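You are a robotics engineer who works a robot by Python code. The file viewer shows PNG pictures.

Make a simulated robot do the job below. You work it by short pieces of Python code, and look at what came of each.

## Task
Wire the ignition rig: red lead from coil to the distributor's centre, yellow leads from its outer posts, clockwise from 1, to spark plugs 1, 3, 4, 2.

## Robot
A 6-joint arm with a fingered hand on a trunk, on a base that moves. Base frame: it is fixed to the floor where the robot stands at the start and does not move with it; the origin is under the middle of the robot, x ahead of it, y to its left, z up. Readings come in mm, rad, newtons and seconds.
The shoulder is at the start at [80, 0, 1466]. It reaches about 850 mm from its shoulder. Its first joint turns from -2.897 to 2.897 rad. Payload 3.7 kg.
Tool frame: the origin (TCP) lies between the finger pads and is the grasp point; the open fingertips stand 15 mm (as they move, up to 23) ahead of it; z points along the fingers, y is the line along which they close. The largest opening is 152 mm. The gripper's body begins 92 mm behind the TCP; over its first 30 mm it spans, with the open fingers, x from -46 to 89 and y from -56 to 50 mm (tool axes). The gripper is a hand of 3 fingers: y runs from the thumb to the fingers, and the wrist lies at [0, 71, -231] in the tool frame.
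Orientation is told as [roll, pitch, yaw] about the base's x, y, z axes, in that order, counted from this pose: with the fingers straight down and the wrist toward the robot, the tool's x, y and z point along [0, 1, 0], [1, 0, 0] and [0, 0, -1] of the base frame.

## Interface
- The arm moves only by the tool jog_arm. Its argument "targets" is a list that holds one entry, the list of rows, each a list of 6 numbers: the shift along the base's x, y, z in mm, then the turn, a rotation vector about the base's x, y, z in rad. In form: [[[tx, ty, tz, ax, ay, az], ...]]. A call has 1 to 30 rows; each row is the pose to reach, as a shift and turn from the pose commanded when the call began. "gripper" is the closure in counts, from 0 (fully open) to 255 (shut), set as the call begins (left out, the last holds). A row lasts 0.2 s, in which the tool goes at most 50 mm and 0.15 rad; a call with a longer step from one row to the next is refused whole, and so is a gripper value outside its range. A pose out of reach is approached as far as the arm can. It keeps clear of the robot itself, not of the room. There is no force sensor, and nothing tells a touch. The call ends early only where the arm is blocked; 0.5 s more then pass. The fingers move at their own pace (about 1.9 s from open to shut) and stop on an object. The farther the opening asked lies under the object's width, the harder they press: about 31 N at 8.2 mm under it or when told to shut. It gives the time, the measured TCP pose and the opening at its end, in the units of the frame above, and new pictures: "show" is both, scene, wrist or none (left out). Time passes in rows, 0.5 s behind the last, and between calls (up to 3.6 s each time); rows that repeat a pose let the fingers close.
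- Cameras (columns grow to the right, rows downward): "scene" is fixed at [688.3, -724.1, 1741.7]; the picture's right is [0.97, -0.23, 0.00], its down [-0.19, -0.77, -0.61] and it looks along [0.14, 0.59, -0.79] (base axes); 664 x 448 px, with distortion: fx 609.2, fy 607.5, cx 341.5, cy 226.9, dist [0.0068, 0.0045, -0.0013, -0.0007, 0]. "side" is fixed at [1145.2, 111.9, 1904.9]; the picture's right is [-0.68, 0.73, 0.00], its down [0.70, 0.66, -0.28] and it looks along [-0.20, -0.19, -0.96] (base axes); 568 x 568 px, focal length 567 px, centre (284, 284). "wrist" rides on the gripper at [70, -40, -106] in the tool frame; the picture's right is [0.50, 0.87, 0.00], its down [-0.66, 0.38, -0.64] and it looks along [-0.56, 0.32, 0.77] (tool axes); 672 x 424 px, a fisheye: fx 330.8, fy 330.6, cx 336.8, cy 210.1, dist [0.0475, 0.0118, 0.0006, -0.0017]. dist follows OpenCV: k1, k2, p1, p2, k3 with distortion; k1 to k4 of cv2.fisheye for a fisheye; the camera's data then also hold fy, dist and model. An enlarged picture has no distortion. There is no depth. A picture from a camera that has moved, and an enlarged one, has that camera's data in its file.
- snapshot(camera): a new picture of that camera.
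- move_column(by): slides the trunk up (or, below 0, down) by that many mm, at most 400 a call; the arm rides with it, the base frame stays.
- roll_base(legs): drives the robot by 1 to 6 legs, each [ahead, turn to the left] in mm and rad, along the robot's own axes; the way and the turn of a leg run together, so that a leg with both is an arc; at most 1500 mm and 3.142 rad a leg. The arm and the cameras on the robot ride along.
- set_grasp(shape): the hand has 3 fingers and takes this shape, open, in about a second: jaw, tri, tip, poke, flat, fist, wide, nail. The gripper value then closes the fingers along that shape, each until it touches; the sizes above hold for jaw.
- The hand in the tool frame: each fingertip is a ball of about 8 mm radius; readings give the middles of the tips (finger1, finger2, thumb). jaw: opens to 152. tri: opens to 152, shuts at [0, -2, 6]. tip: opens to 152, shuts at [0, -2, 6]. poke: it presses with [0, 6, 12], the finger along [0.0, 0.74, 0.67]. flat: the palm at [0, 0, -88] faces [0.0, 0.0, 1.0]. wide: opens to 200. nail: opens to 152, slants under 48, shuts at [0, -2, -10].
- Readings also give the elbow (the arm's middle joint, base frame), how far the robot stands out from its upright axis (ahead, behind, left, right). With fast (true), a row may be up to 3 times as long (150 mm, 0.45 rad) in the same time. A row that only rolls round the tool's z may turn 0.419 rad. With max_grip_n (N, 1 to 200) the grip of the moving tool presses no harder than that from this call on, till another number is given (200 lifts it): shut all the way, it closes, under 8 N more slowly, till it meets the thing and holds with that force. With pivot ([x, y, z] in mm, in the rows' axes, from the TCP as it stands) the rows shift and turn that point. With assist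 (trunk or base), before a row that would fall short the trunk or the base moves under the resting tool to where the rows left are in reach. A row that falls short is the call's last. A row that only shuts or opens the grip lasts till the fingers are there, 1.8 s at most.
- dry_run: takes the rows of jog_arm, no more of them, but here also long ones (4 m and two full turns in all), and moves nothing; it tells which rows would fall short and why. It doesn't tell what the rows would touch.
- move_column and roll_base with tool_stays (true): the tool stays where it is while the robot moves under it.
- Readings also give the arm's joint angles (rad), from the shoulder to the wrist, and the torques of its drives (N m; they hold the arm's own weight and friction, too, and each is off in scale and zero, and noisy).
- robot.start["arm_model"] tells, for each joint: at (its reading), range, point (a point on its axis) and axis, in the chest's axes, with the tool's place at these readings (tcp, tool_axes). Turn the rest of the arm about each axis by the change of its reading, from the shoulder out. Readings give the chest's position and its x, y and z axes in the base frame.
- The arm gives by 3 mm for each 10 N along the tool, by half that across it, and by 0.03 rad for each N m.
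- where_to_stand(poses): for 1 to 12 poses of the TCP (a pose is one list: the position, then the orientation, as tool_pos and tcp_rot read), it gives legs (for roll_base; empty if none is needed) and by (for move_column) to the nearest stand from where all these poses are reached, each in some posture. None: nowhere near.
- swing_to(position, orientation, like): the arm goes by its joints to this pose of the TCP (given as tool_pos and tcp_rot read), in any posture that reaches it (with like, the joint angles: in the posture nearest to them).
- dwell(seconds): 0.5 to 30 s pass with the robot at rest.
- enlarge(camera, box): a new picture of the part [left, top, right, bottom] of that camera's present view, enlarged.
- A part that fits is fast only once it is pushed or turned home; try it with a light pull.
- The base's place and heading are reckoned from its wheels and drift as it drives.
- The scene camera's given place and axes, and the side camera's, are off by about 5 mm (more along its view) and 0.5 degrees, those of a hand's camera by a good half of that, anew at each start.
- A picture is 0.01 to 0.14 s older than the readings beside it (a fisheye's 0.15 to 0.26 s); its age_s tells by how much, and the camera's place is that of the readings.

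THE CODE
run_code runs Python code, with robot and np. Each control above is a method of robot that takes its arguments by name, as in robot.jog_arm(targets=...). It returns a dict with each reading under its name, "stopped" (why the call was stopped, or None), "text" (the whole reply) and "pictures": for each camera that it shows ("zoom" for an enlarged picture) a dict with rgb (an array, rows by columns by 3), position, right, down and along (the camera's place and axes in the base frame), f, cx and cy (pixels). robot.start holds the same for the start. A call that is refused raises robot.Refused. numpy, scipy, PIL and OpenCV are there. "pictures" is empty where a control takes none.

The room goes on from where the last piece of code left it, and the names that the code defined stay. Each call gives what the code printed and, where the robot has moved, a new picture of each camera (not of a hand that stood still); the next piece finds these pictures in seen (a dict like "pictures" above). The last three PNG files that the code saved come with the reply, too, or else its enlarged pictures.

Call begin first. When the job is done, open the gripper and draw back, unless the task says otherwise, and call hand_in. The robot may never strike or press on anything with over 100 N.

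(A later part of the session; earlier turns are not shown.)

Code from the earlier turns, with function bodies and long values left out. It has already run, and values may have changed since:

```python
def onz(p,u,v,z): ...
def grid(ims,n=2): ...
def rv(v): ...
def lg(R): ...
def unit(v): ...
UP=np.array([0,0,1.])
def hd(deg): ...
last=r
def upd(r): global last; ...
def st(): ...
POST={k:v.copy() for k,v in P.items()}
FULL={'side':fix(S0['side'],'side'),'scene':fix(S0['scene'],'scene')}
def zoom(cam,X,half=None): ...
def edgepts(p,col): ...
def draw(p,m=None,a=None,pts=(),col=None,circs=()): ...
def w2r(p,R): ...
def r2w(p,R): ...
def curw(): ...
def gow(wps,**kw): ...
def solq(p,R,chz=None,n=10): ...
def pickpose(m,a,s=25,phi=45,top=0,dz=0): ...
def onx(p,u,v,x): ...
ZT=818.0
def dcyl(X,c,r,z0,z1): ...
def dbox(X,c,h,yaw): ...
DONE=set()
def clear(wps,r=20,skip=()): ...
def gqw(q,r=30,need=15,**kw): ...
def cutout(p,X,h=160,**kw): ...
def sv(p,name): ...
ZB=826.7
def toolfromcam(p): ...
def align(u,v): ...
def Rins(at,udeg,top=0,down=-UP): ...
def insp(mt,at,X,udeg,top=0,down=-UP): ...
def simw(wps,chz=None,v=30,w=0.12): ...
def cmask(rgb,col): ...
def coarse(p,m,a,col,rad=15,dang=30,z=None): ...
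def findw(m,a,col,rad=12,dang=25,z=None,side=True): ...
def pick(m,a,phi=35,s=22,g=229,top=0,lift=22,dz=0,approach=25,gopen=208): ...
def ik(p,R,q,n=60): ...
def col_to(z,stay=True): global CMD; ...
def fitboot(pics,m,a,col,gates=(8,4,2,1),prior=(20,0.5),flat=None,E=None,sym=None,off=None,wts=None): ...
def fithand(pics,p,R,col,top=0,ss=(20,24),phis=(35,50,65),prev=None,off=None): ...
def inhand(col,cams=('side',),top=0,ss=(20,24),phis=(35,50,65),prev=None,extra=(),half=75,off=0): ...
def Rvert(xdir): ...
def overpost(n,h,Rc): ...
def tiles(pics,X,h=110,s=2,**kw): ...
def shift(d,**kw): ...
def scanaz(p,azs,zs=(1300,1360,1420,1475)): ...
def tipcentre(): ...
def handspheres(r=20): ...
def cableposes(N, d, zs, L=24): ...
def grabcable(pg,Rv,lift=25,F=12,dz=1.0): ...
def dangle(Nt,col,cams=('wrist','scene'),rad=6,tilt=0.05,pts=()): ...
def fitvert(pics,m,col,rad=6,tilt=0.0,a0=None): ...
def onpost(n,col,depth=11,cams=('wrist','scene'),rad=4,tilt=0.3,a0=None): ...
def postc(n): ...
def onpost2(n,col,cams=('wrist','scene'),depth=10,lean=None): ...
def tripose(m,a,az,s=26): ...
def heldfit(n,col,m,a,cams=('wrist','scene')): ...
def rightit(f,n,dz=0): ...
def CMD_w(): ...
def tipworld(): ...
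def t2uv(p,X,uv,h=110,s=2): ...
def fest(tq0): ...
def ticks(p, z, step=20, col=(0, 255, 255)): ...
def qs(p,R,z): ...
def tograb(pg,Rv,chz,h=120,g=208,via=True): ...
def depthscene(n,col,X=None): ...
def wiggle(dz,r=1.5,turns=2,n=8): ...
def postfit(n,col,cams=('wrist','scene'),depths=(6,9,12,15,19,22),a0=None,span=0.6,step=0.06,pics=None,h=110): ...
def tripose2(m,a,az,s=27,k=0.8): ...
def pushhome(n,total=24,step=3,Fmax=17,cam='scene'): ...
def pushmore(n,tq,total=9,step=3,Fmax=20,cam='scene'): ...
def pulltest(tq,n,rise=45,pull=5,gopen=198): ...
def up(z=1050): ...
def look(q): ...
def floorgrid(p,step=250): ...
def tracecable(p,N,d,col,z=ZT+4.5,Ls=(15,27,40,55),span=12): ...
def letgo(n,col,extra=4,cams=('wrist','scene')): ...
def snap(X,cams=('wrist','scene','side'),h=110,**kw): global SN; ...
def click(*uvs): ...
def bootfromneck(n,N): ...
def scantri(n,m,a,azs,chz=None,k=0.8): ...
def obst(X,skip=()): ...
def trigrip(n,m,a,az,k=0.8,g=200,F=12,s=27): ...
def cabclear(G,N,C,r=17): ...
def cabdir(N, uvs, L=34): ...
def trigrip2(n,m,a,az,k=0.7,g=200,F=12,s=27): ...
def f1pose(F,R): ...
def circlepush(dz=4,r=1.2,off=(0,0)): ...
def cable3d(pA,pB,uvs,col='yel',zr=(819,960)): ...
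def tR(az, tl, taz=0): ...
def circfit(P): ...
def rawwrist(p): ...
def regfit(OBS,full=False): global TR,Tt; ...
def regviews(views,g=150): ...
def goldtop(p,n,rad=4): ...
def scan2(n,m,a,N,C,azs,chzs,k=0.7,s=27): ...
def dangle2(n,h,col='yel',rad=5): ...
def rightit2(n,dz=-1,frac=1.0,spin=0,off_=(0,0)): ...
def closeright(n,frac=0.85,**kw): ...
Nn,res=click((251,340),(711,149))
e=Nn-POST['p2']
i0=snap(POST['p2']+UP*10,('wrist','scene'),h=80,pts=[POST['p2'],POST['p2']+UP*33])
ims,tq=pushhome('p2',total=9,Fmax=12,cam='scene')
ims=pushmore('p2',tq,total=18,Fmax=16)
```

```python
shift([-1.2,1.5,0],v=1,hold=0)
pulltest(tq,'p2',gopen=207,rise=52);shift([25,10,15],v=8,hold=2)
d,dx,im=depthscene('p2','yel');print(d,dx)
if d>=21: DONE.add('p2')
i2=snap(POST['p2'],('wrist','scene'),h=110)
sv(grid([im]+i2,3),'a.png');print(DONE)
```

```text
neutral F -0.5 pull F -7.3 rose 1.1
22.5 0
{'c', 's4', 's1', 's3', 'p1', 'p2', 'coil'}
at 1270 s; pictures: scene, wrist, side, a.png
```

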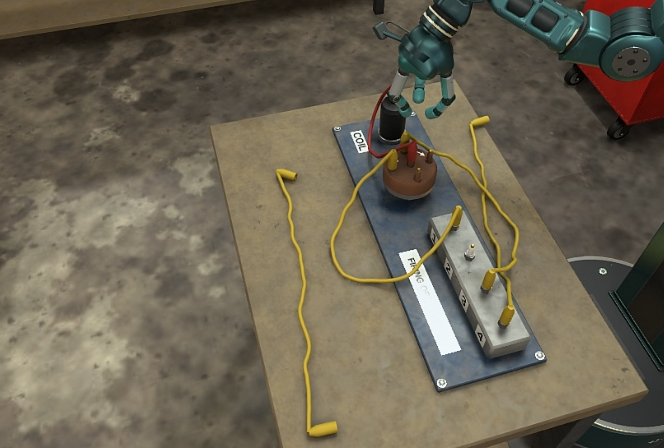

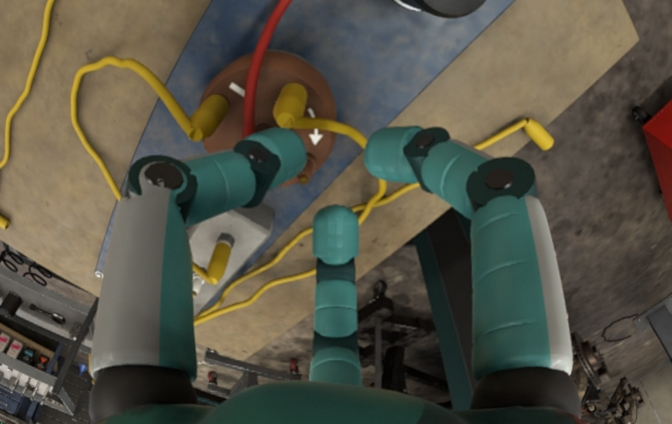

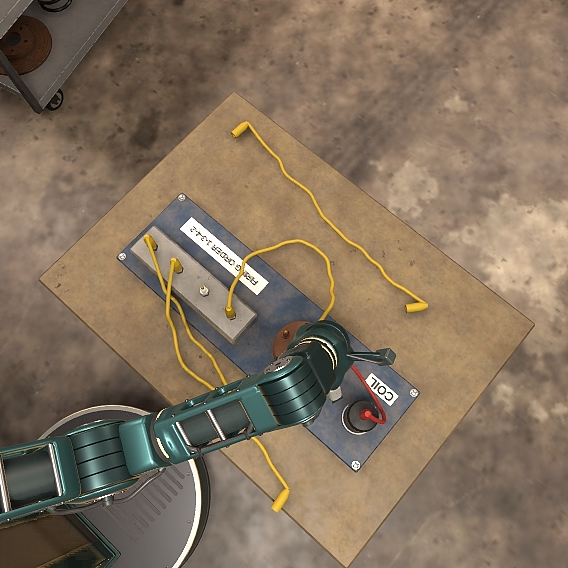

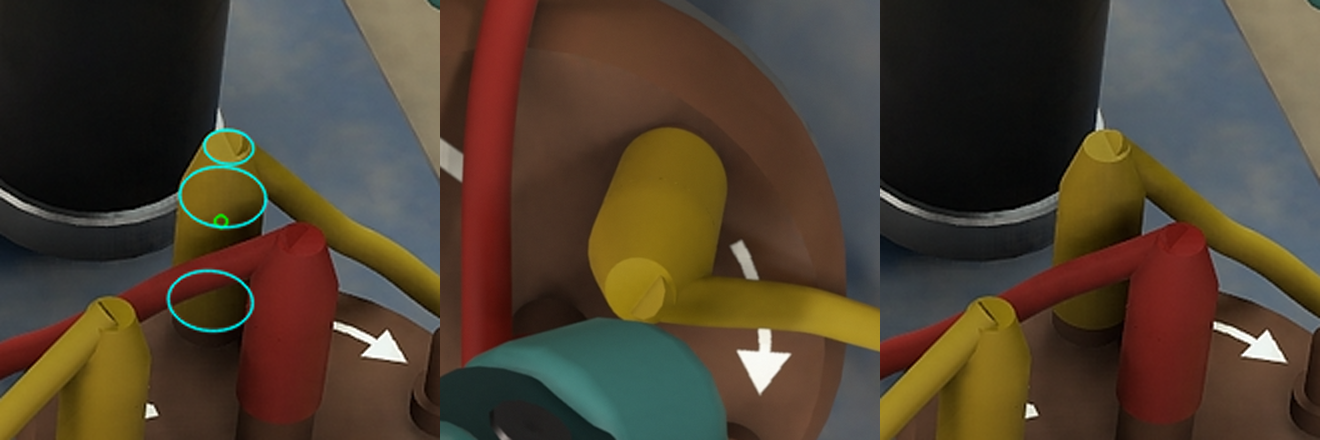

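```python
X=onz(FULL['side'],286,490,ZB);ims=snap(X,('scene','side'),h=150)
sv(np.hstack(ims),'a.png');print(X)
```

```text
[1202.802  161.535  826.7  ]
at 1270 s; pictures: a.png
```

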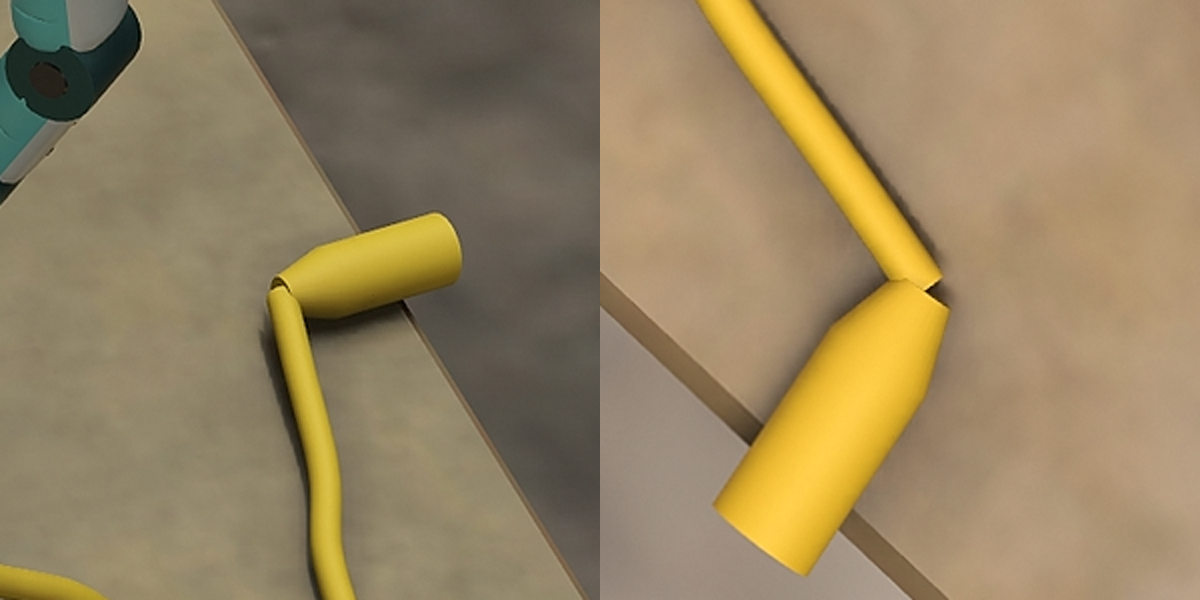

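```python
N,res=click((283,292),(923,288));print(N,res)
tr=tracecable(SN[0][1],N,hd(258),'yel',z=824.5,Ls=(14,26,41));print(tr)
d=unit(tr[3]-tr[1]);pt=tr[3]
pg,Rv=cableposes(pt,d,ZT,L=0)[0];print(pg,np.degrees(np.arctan2(Rv[1,0],Rv[0,0]))%360)
wp=[(np.array([1130,100,1005.]),Rvert(hd(90))),(pg+UP*100,Rv),(pg+UP*34,Rv)]
print(simw(wp))
gow(wp,v=18,hold=3,gripper=213);st()
pw=zoom('wrist',pt+np.array([0,15,0]))
tr2=tracecable(pw,N,hd(258),'yel',z=824.5,Ls=(14,26,36));print(tr2,curw()[0]-pg)
sv(draw(pw,pts=list(tr2)+[N]),'a.png')
```

```text
[1198.888  162.891  828.791] [0.3, 0.3]
[[1198.888  162.891  824.5  ]
 [1196.466  149.093  824.5  ]
 [1194.269  137.295  824.5  ]
 [1192.136  122.434  824.5  ]]
[1194.11   122.114  833.   ] 80.77462145272568
((True, 0.415478411328996, array([ 0.849,  0.199,  0.   ,  1.522,  0.439, -1.17 ,  2.43 ])), [(34.0, 'table'), (46.8, 'p2'), (57.8, 'c')])
pos [1177.7, 155.7, 868.3] rot [0.0, 0.0, -0.231] gap 24.9 tips [[18.3, 9.7, 5.9], [-18.9, 10.2, 6.2], [0.2, -20.8, 5.7]]
  q [0.848, 0.201, 0.0, 1.52, 0.438, -1.169, 2.429] tq [-0.09, 7.75, -0.45, 4.85, 0.13, 0.95, 0.04] chest [1557.7, -147.1, 1421.6] base [1559.4, -146.2, 3.105] elbow [1415.5, -63.0, 1093.7]
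[[1198.888  162.891  824.5  ]
 [1197.811  148.807  824.5  ]
 [1195.525  136.947  824.5  ]
 [1193.756  127.104  824.5  ]] [ 0.265  0.147 34.474]
at 1274 s; pictures: scene, wrist, side, a.png
```

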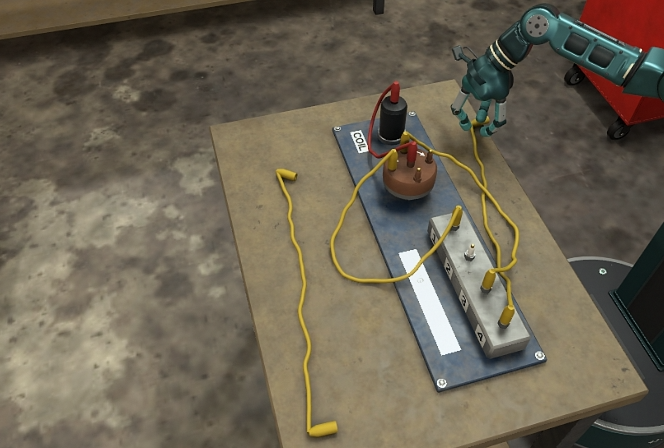

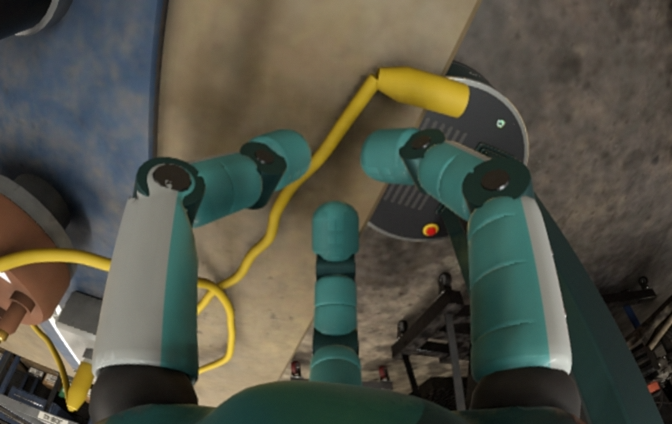

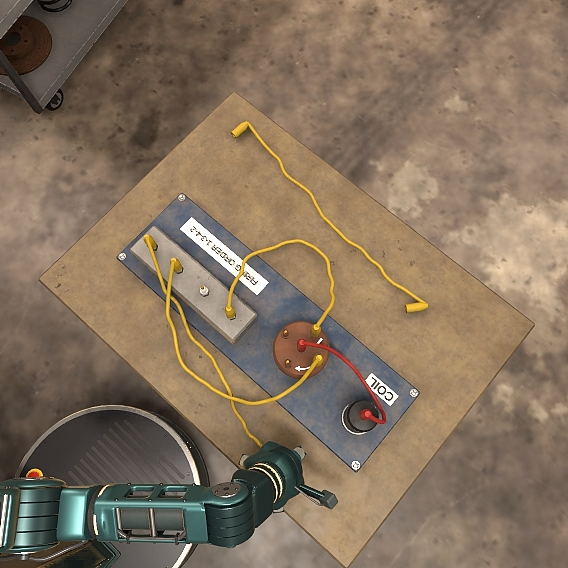

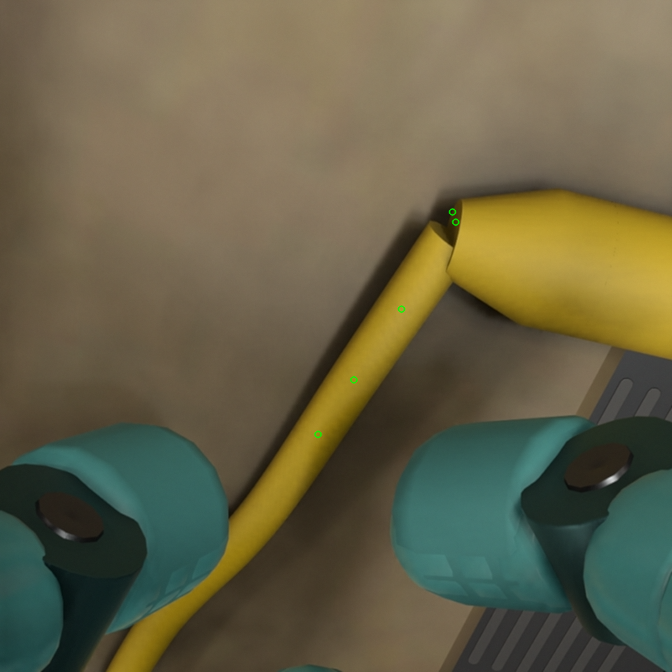

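```python
pg=pg+np.array([0.8,-1.5,0])
wp=[(np.array([1250,95,845.]),Rvert(hd(82))),(np.array([1330,35,845.]),Rvert(hd(82)))]
wp1=[(np.array([1330,35,920.]),Rvert(hd(82))),(np.array([1320,30,1000.]),tR(86,0.15,130))]
print(simw([(pg+UP*12,Rv)]+wp+wp1))
grabcable(pg,Rv,lift=12,dz=1.5)
gow(wp,v=8,w=0.06,hold=3,usecmd=True);st()
```

```text
((True, 0.08614756511406396, array([ 1.019, -0.213,  0.   ,  2.479,  0.55 , -1.629,  2.404])), [(12.0, 'table'), (54.9, 'plate'), (87.5, 'coilbody')])
pos [1177.7, 154.8, 835.9] rot [0.002, 0.003, -0.232] gap 24.9 tips [[18.3, 9.7, 5.9], [-18.9, 10.2, 6.2], [0.5, -19.0, 5.4]]
  q [0.846, 0.204, 0.0, 1.393, 0.464, -1.056, 2.37] tq [0.02, 6.79, -0.6, 4.91, 0.02, 0.6, 0.04] chest [1557.8, -147.3, 1421.7] base [1559.4, -146.2, 3.105] elbow [1414.2, -62.6, 1093.3]
pos [1176.8, 155.5, 837.7] rot [0.002, 0.003, -0.232] gap 0.1 tips [[9.6, 5.3, 7.8], [-9.8, 6.2, 7.2], [-0.1, -10.7, 7.5]]
  q [0.846, 0.204, 0.0, 1.398, 0.464, -1.059, 2.372] tq [0.16, 6.39, -0.54, 3.87, 0.09, 0.57, 0.06] chest [1558.0, -147.4, 1421.6] base [1559.4, -146.2, 3.105] elbow [1414.2, -62.6, 1093.3]
pos [1177.8, 155.2, 846.5] rot [0.0, 0.001, -0.232] gap 0.1 tips [[9.6, 5.3, 7.8], [-9.8, 6.2, 7.2], [-0.1, -10.7, 7.5]]
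  q [0.848, 0.199, 0.0, 1.438, 0.454, -1.094, 2.391] tq [-0.24, 7.96, -0.39, 5.01, 0.16, 0.83, 0.1] chest [1557.5, -147.0, 1421.6] base [1559.4, -146.2, 3.105] elbow [1418.3, -64.7, 1095.2]
pos [1304.8, 60.4, 844.9] rot [0.003, 0.003, -0.213] gap 0.1 tips [[9.6, 5.3, 7.8], [-9.8, 6.2, 7.2], [-0.1, -10.7, 7.5]]
  q [1.03, -0.244, 0.0, 1.923, 0.541, -1.225, 2.22] tq [-0.16, 2.99, -0.33, 4.98, 0.19, 0.6, 0.09] chest [1557.5, -146.9, 1421.6] base [1559.4, -146.2, 3.105] elbow [1498.8, -183.5, 1082.0]
at 1283 s; pictures: scene, wrist, side
```

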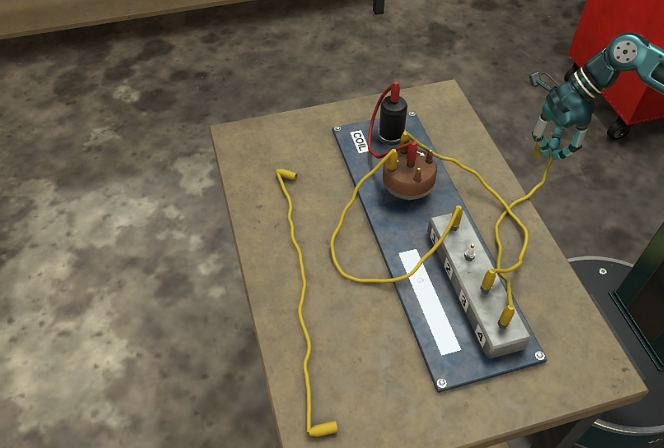

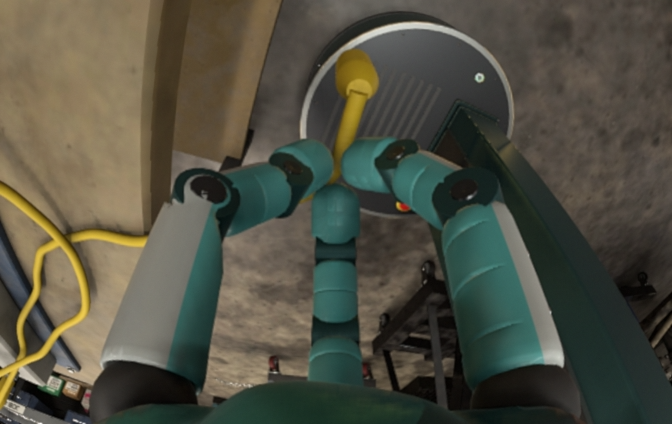

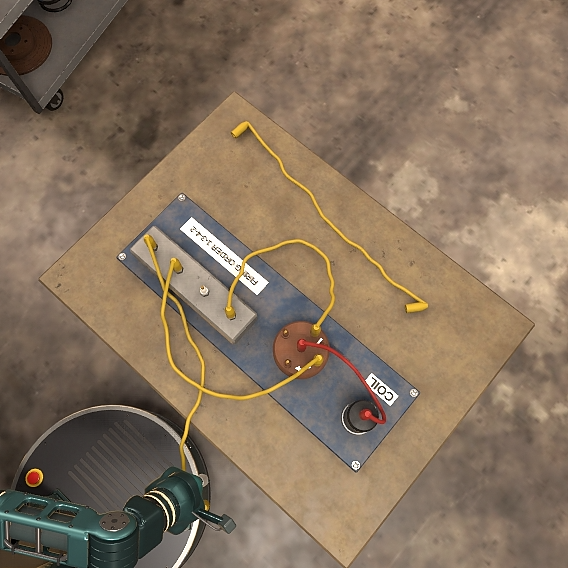

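```python
S4=POST['s4']+UP*20
wp=[(np.array([1372,50,860.]),Rvert(hd(76))),(np.array([1385,40,920.]),Rvert(hd(76)))]
wp1=[(np.array([1375,42,1000.]),tR(78,0.2,120)),(np.array([1355,45,1070.]),tR(80,0.4,125))]
print([np.linalg.norm(w[0]-S4).round() for w in wp+wp1],simw(wp+wp1),simw(wp+wp1,1470))
col_to(1470,stay=True)
gow(wp,v=6,w=0.06,hold=3)
a1=zoom('scene',np.array([1160,-120,860.]),half=130)['rgb']
sv(a1,'a.png');st()
```

```text
[np.float64(500.0), np.float64(496.0), np.float64(496.0), np.float64(501.0)] ((False, 8, array([ 1.278, -0.333,  0.   ,  2.566,  0.644, -1.603,  2.281])), [(86.9, 'table'), (188.7, 'plate'), (229.5, 'cap')]) ((False, 10, array([ 1.27 , -0.435,  0.   ,  2.566,  0.698, -1.399,  2.135])), [(86.9, 'table'), (188.7, 'plate'), (229.5, 'cap')])
pos [1364.5, 58.6, 922.2] rot [0.0, -0.007, -0.313] gap 0.1 tips [[9.6, 5.3, 7.8], [-9.8, 6.2, 7.2], [-0.1, -10.7, 7.5]]
  q [1.269, -0.323, 0.0, 2.108, 0.572, -1.396, 2.161] tq [-0.12, 2.56, -0.62, 4.82, 0.22, 0.68, 0.06] chest [1558.6, -146.9, 1465.1] base [1559.4, -146.2, 3.105] elbow [1498.2, -218.2, 1129.7]
at 1294 s; pictures: scene, wrist, side, a.png
```

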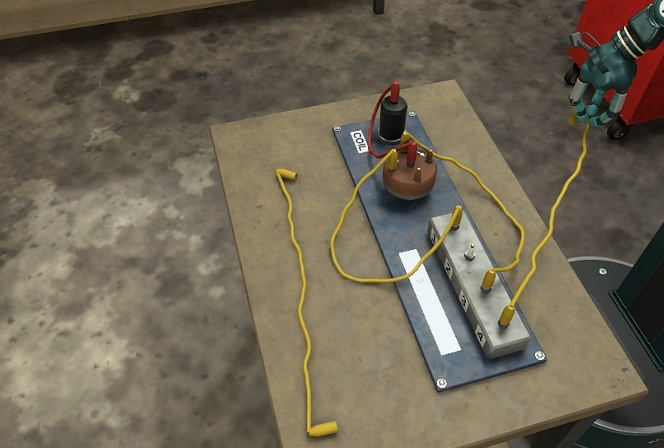

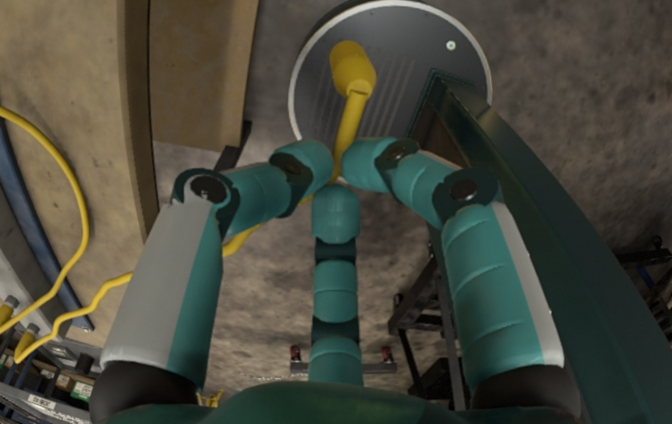

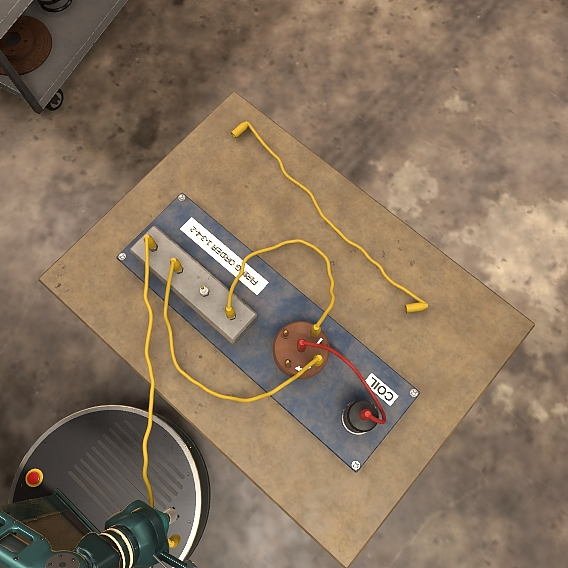

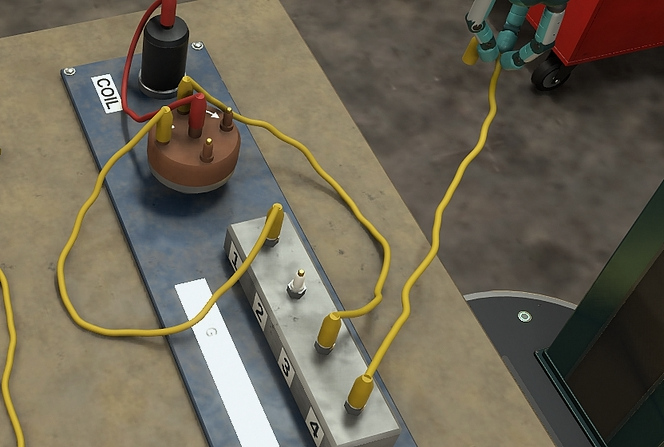

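```python
Nt=np.array([40.,-10.5,9.])
Rc=tR(140,0.5,150)
H=overpost('p3',24,Rc);L_=overpost('p3',-12,Rc);print(H[0],L_[0])
wp=[(np.array([1340,60,980.]),Rvert(hd(78))),(np.array([1290,75,1020.]),tR(84,0.15,120)),(np.array([1205,50,1030.]),tR(104,0.3,130))]
wp2=[(np.array([1130,10,1015.]),tR(126,0.42,142)),(H[0]+np.array([14,-4,12]),tR(137,0.5,148)),H]
print(simw(wp+wp2+[L_]))
gow(wp+wp2,v=9,w=0.05,hold=2,usecmd=True);upd(robot.dwell(seconds=5));st()
ims=snap(POST['p3']+UP*40,h=130,pts=[POST['p3']])
sv(grid(ims,3),'a.png')
```

```text
[1080.368   -1.349  983.402] [1080.368   -1.349  947.402]
((True, 0.29364356994719953, array([ 0.513,  0.102,  0.   ,  1.661,  0.717, -1.196,  1.534])), [(22.1, 'p3'), (35.9, 'cap'), (46.7, 'p4')])
pos [1054.7, 39.5, 984.5] rot [0.488, 0.081, 0.821] gap 0.1 tips [[9.6, 5.3, 7.8], [-11.0, 6.7, 7.9], [-0.1, -10.7, 7.5]]
  q [0.511, 0.115, 0.0, 1.787, 0.684, -1.307, 1.634] tq [0.07, 7.19, -0.67, 5.02, 0.31, 0.92, -0.02] chest [1558.6, -146.8, 1465.1] base [1559.4, -146.2, 3.105] elbow [1414.4, -106.2, 1131.7]
at 1312 s; pictures: scene, wrist, side, a.png
```

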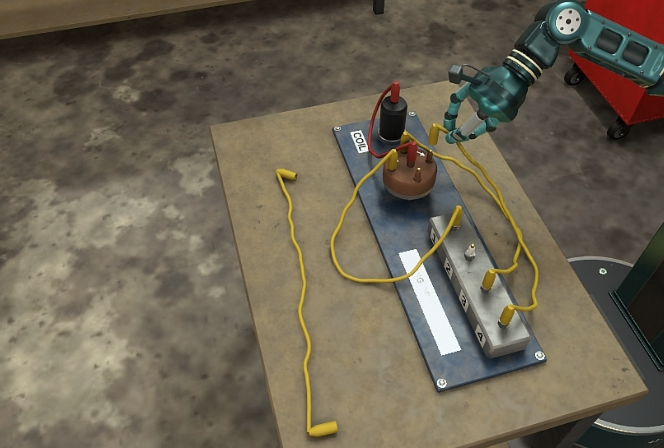

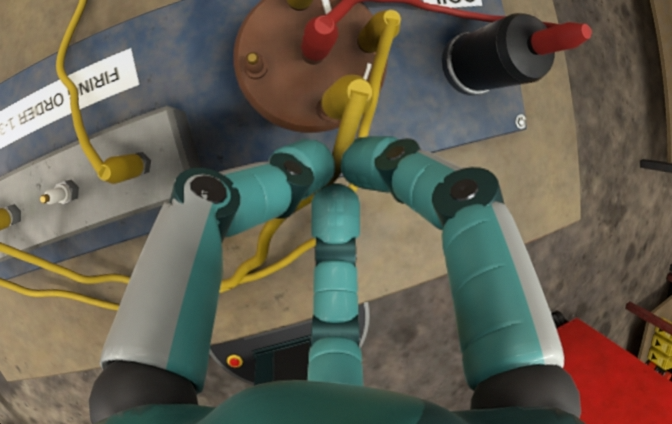

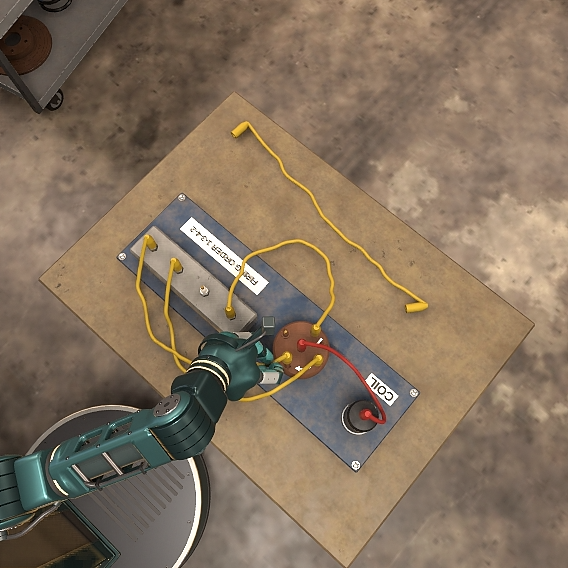

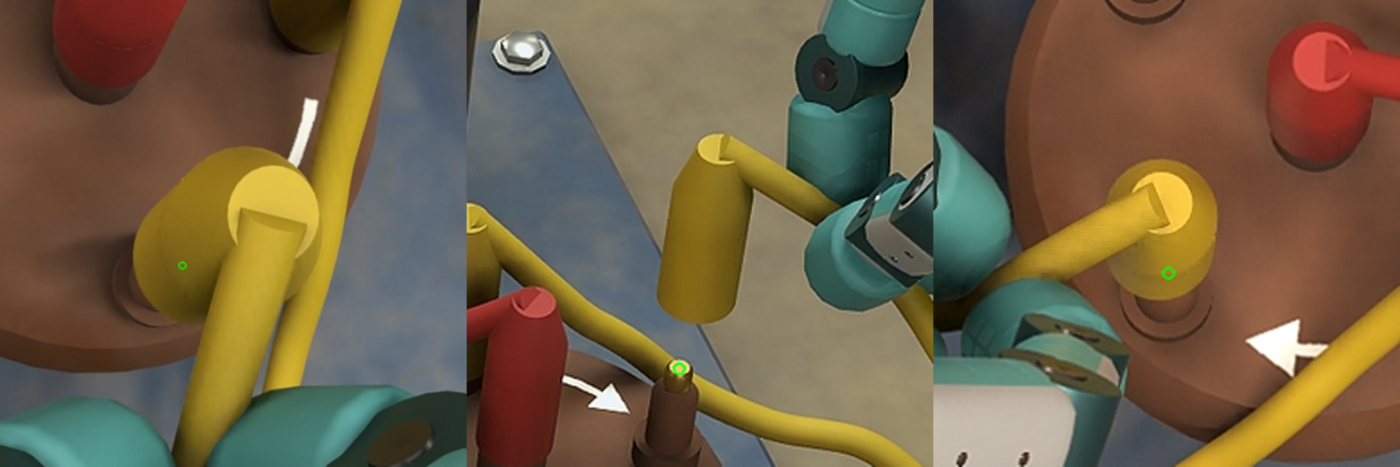

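```python
e,i1=dangle2('p3',23)
shift([-e[0],-e[1],-(e[2]-6)],v=2,hold=2);upd(robot.dwell(seconds=4))
e,i2=dangle2('p3',6)
sv(grid(i1+i2,2),'a.png')
```

```text
mouth [ 0.394 -1.593 23.642] [92, 77]
mouth [0.35  0.463 5.813] [65, 78]
at 1318 s; pictures: scene, wrist, side, a.png
```

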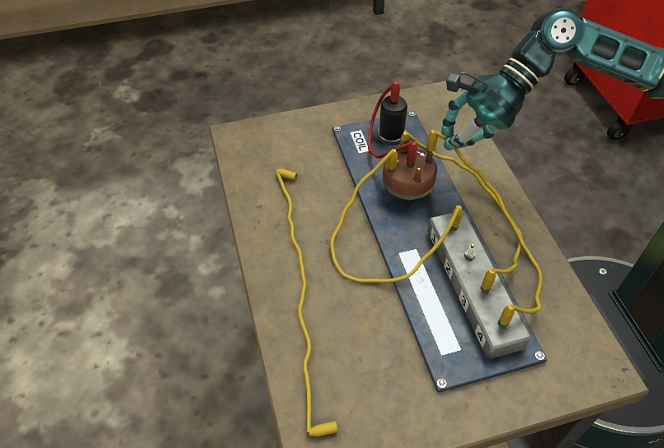

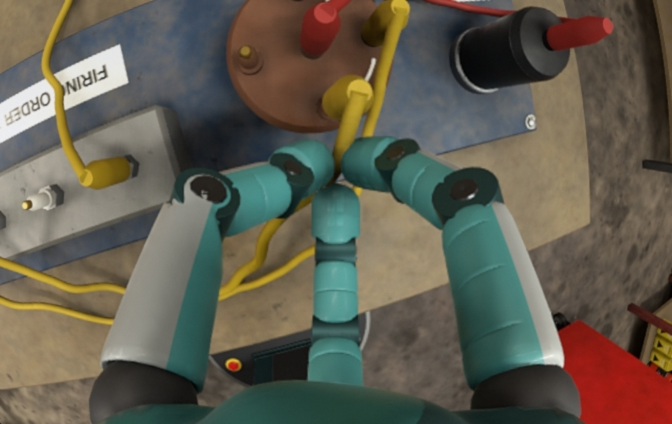

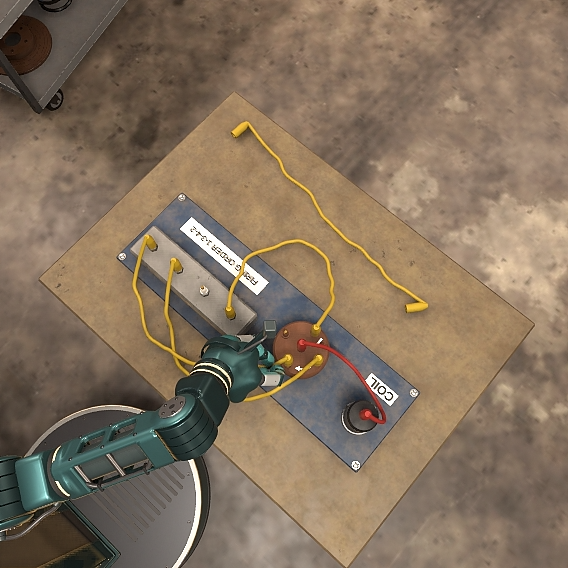

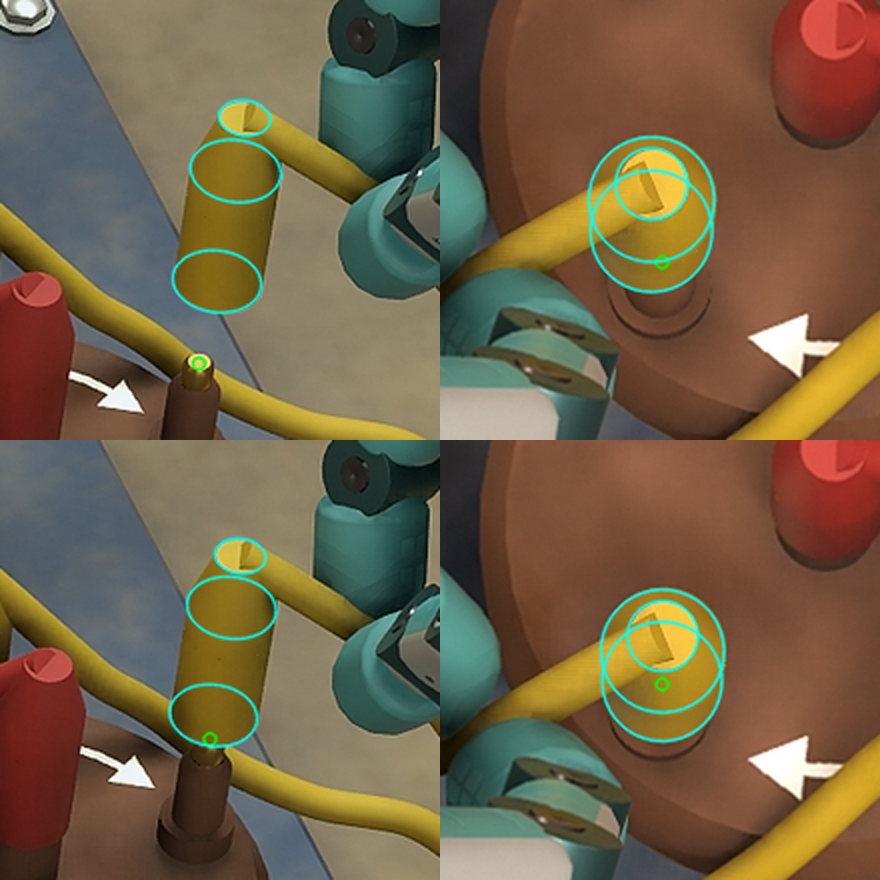

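```python
import inspect
print(curw())
```

```text
(array([1080.569,    0.252,  967.074]), array([[-0.663,  0.626, -0.411],
       [ 0.584,  0.776,  0.239],
       [ 0.468, -0.081, -0.88 ]]))
at 1318 s; pictures: none, as the robot has not moved
```

```python
shift([-0.3,-0.4,0]);upd(robot.dwell(seconds=2)) if False else None
r=robot.dwell(seconds=2)
o,ims=dangle2('p3',5.8)
```

```text
mouth [-0.936 -0.236  5.096] [64, 69]
at 1321 s; pictures: scene, wrist, side, 1522_zoom.png, 1523_zoom.png
```

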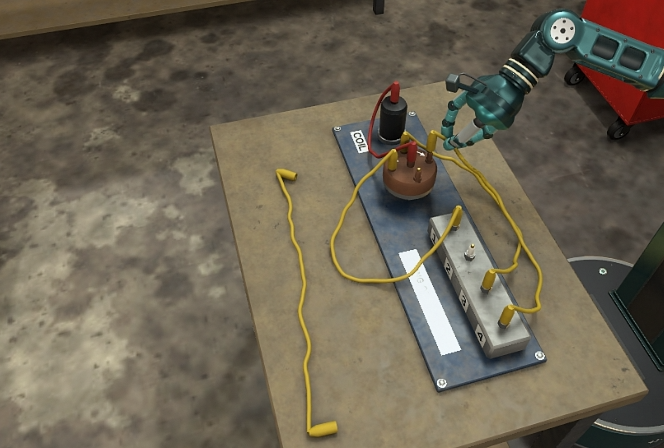

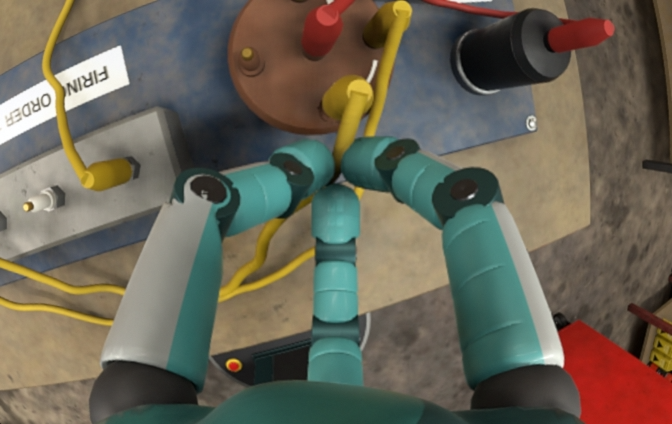

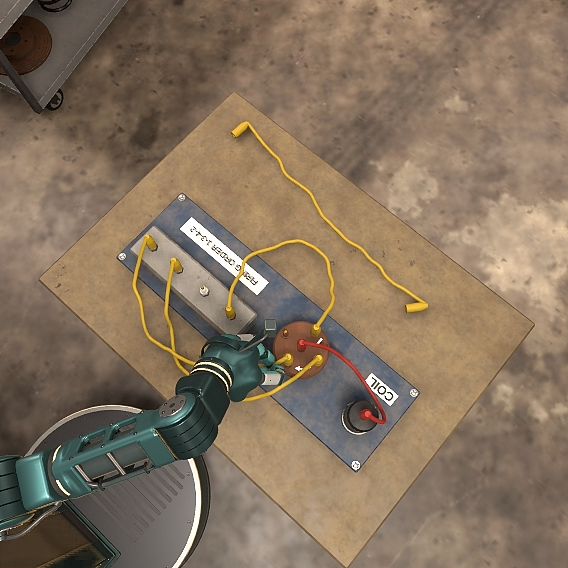

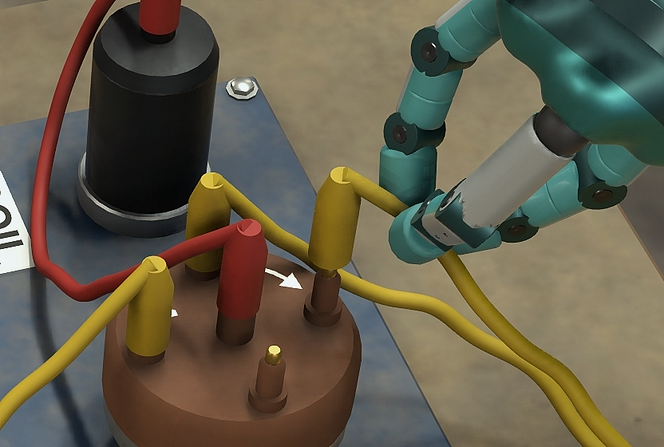

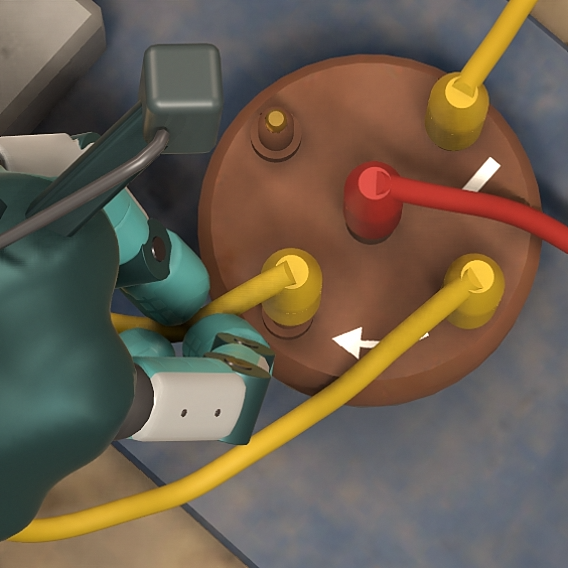

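```python
shift([0.6,0.1,-8],v=2);o,i1=dangle2('p3',-3)
shift([0,0,-6],v=2);o,i2=dangle2('p3',-8)
sv(grid(i1+i2,2),'a.png')
```

```text
mouth [-0.062 -0.279 -2.579] [67, 62]
mouth [-0.206  0.238 -7.667] [76, 73]
at 1324 s; pictures: scene, wrist, side, a.png
```

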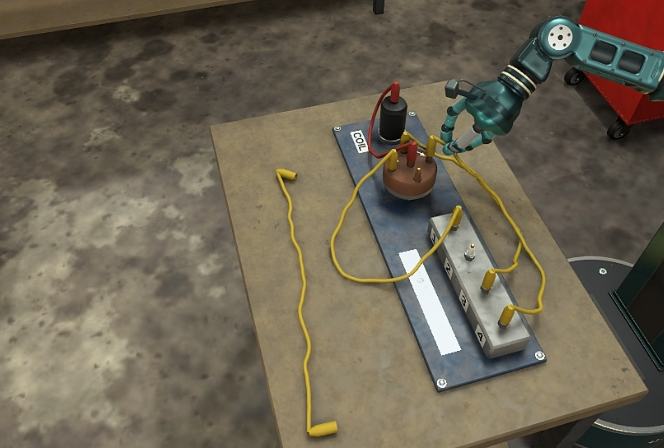

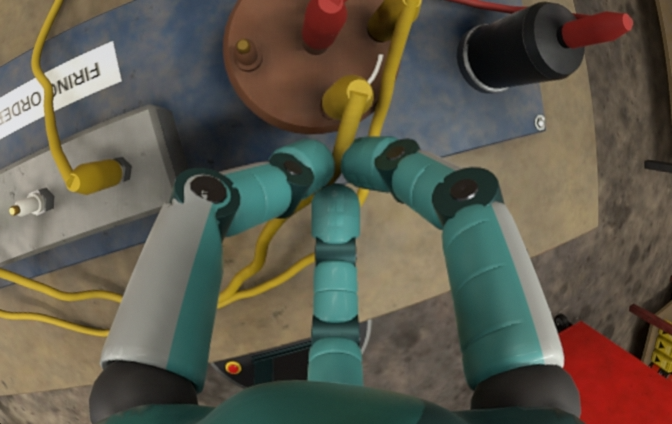

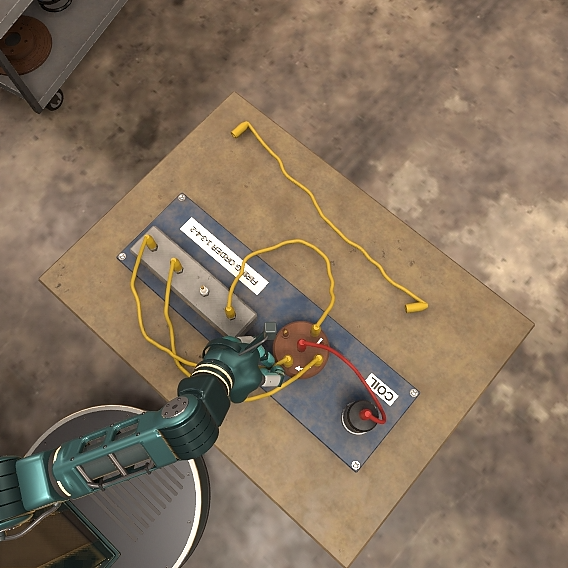

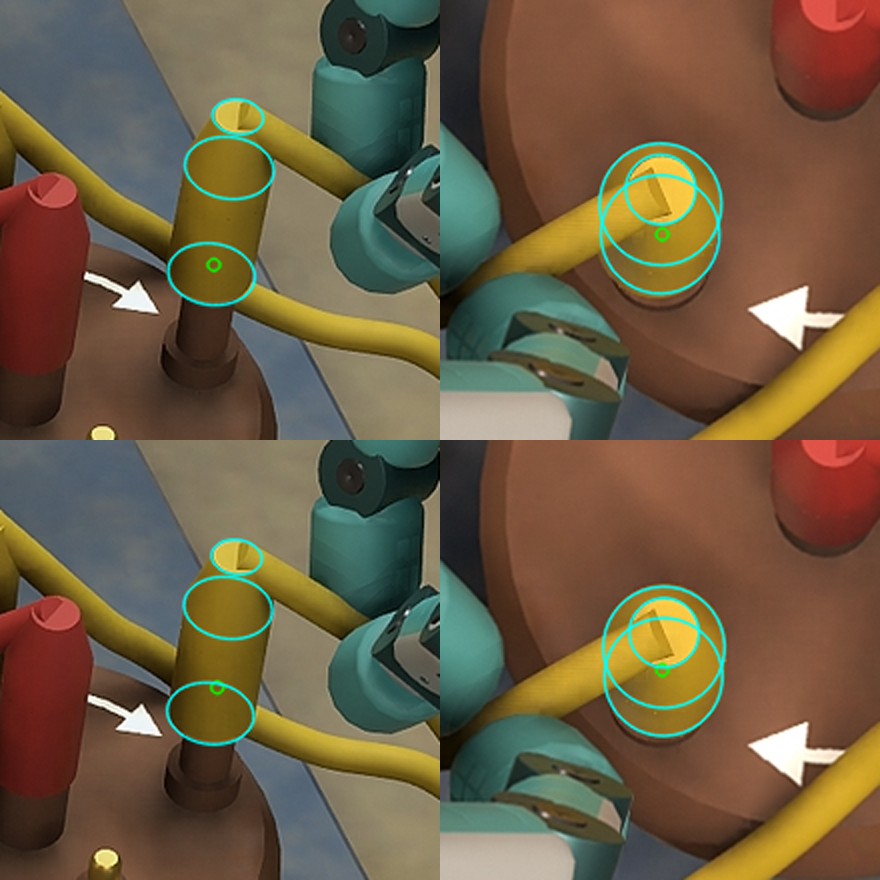

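```python
circlepush(3,1.2);o,i1=dangle2('p3',-10)
shift([0,0,0],gripper=217,hold=6);o,i2=dangle2('p3',-10)
sv(grid(i1+i2,2),'a.png')
```

```text
mouth [ 0.706 -0.354 -9.371] [57, 64]
mouth [  3.227   2.17  -10.888] [33, 52]
at 1329 s; pictures: scene, wrist, side, a.png
```

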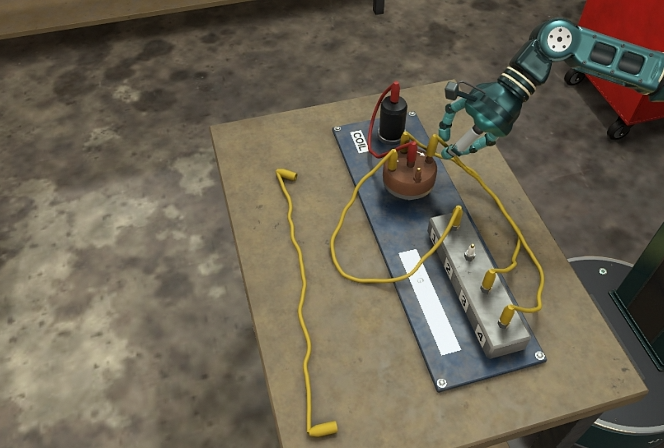

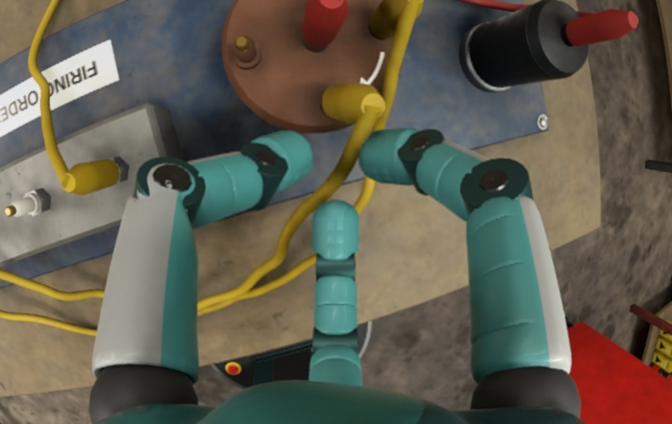

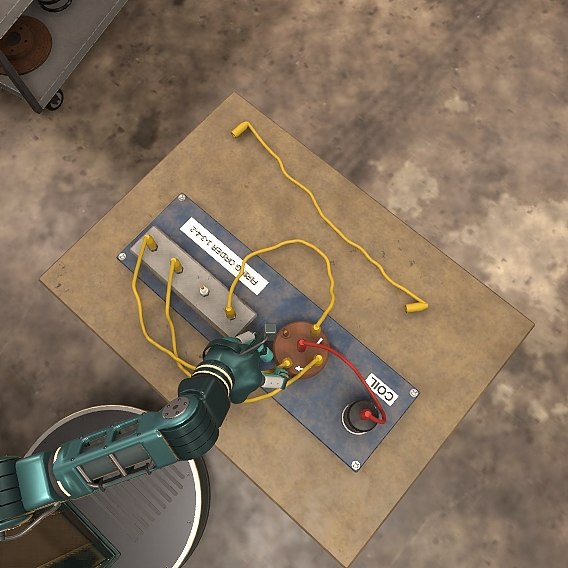

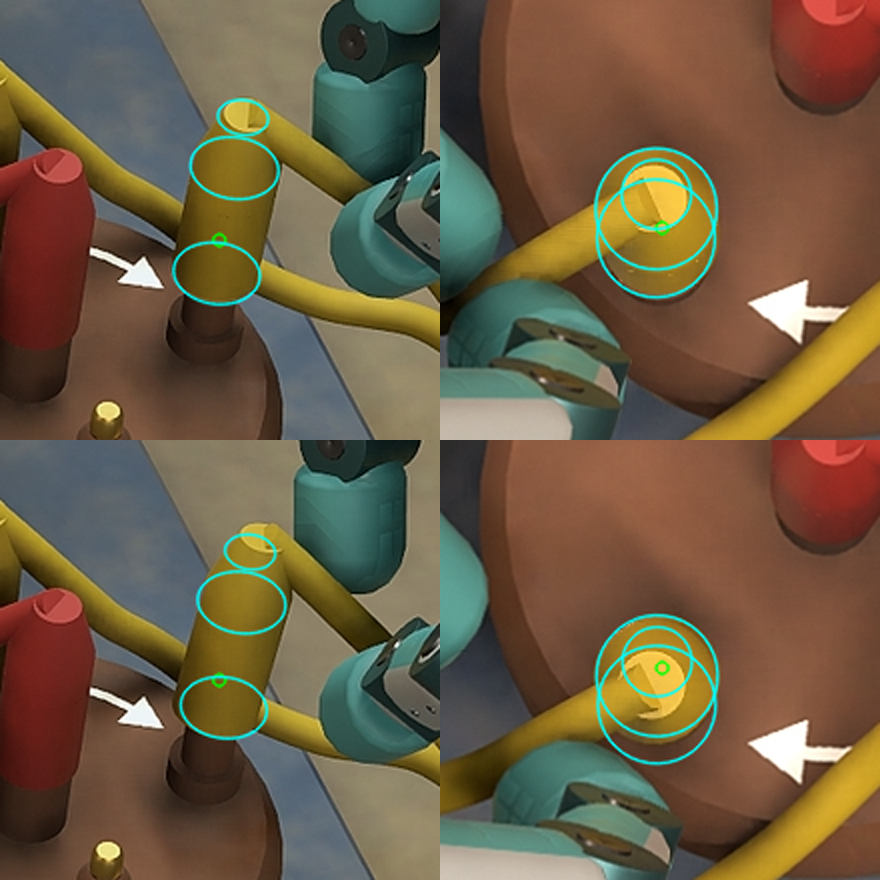

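```python
shift([6,0,16],v=3);shift([10,0,24],v=5);shift([15,0,20],v=8)
ims=snap(POST['p3']+UP*20,('scene','side','wrist'),h=120,pts=[POST['p3']])
sv(grid(ims,3),'a.png')
```

```text
at 1333 s; pictures: scene, wrist, side, a.png
```

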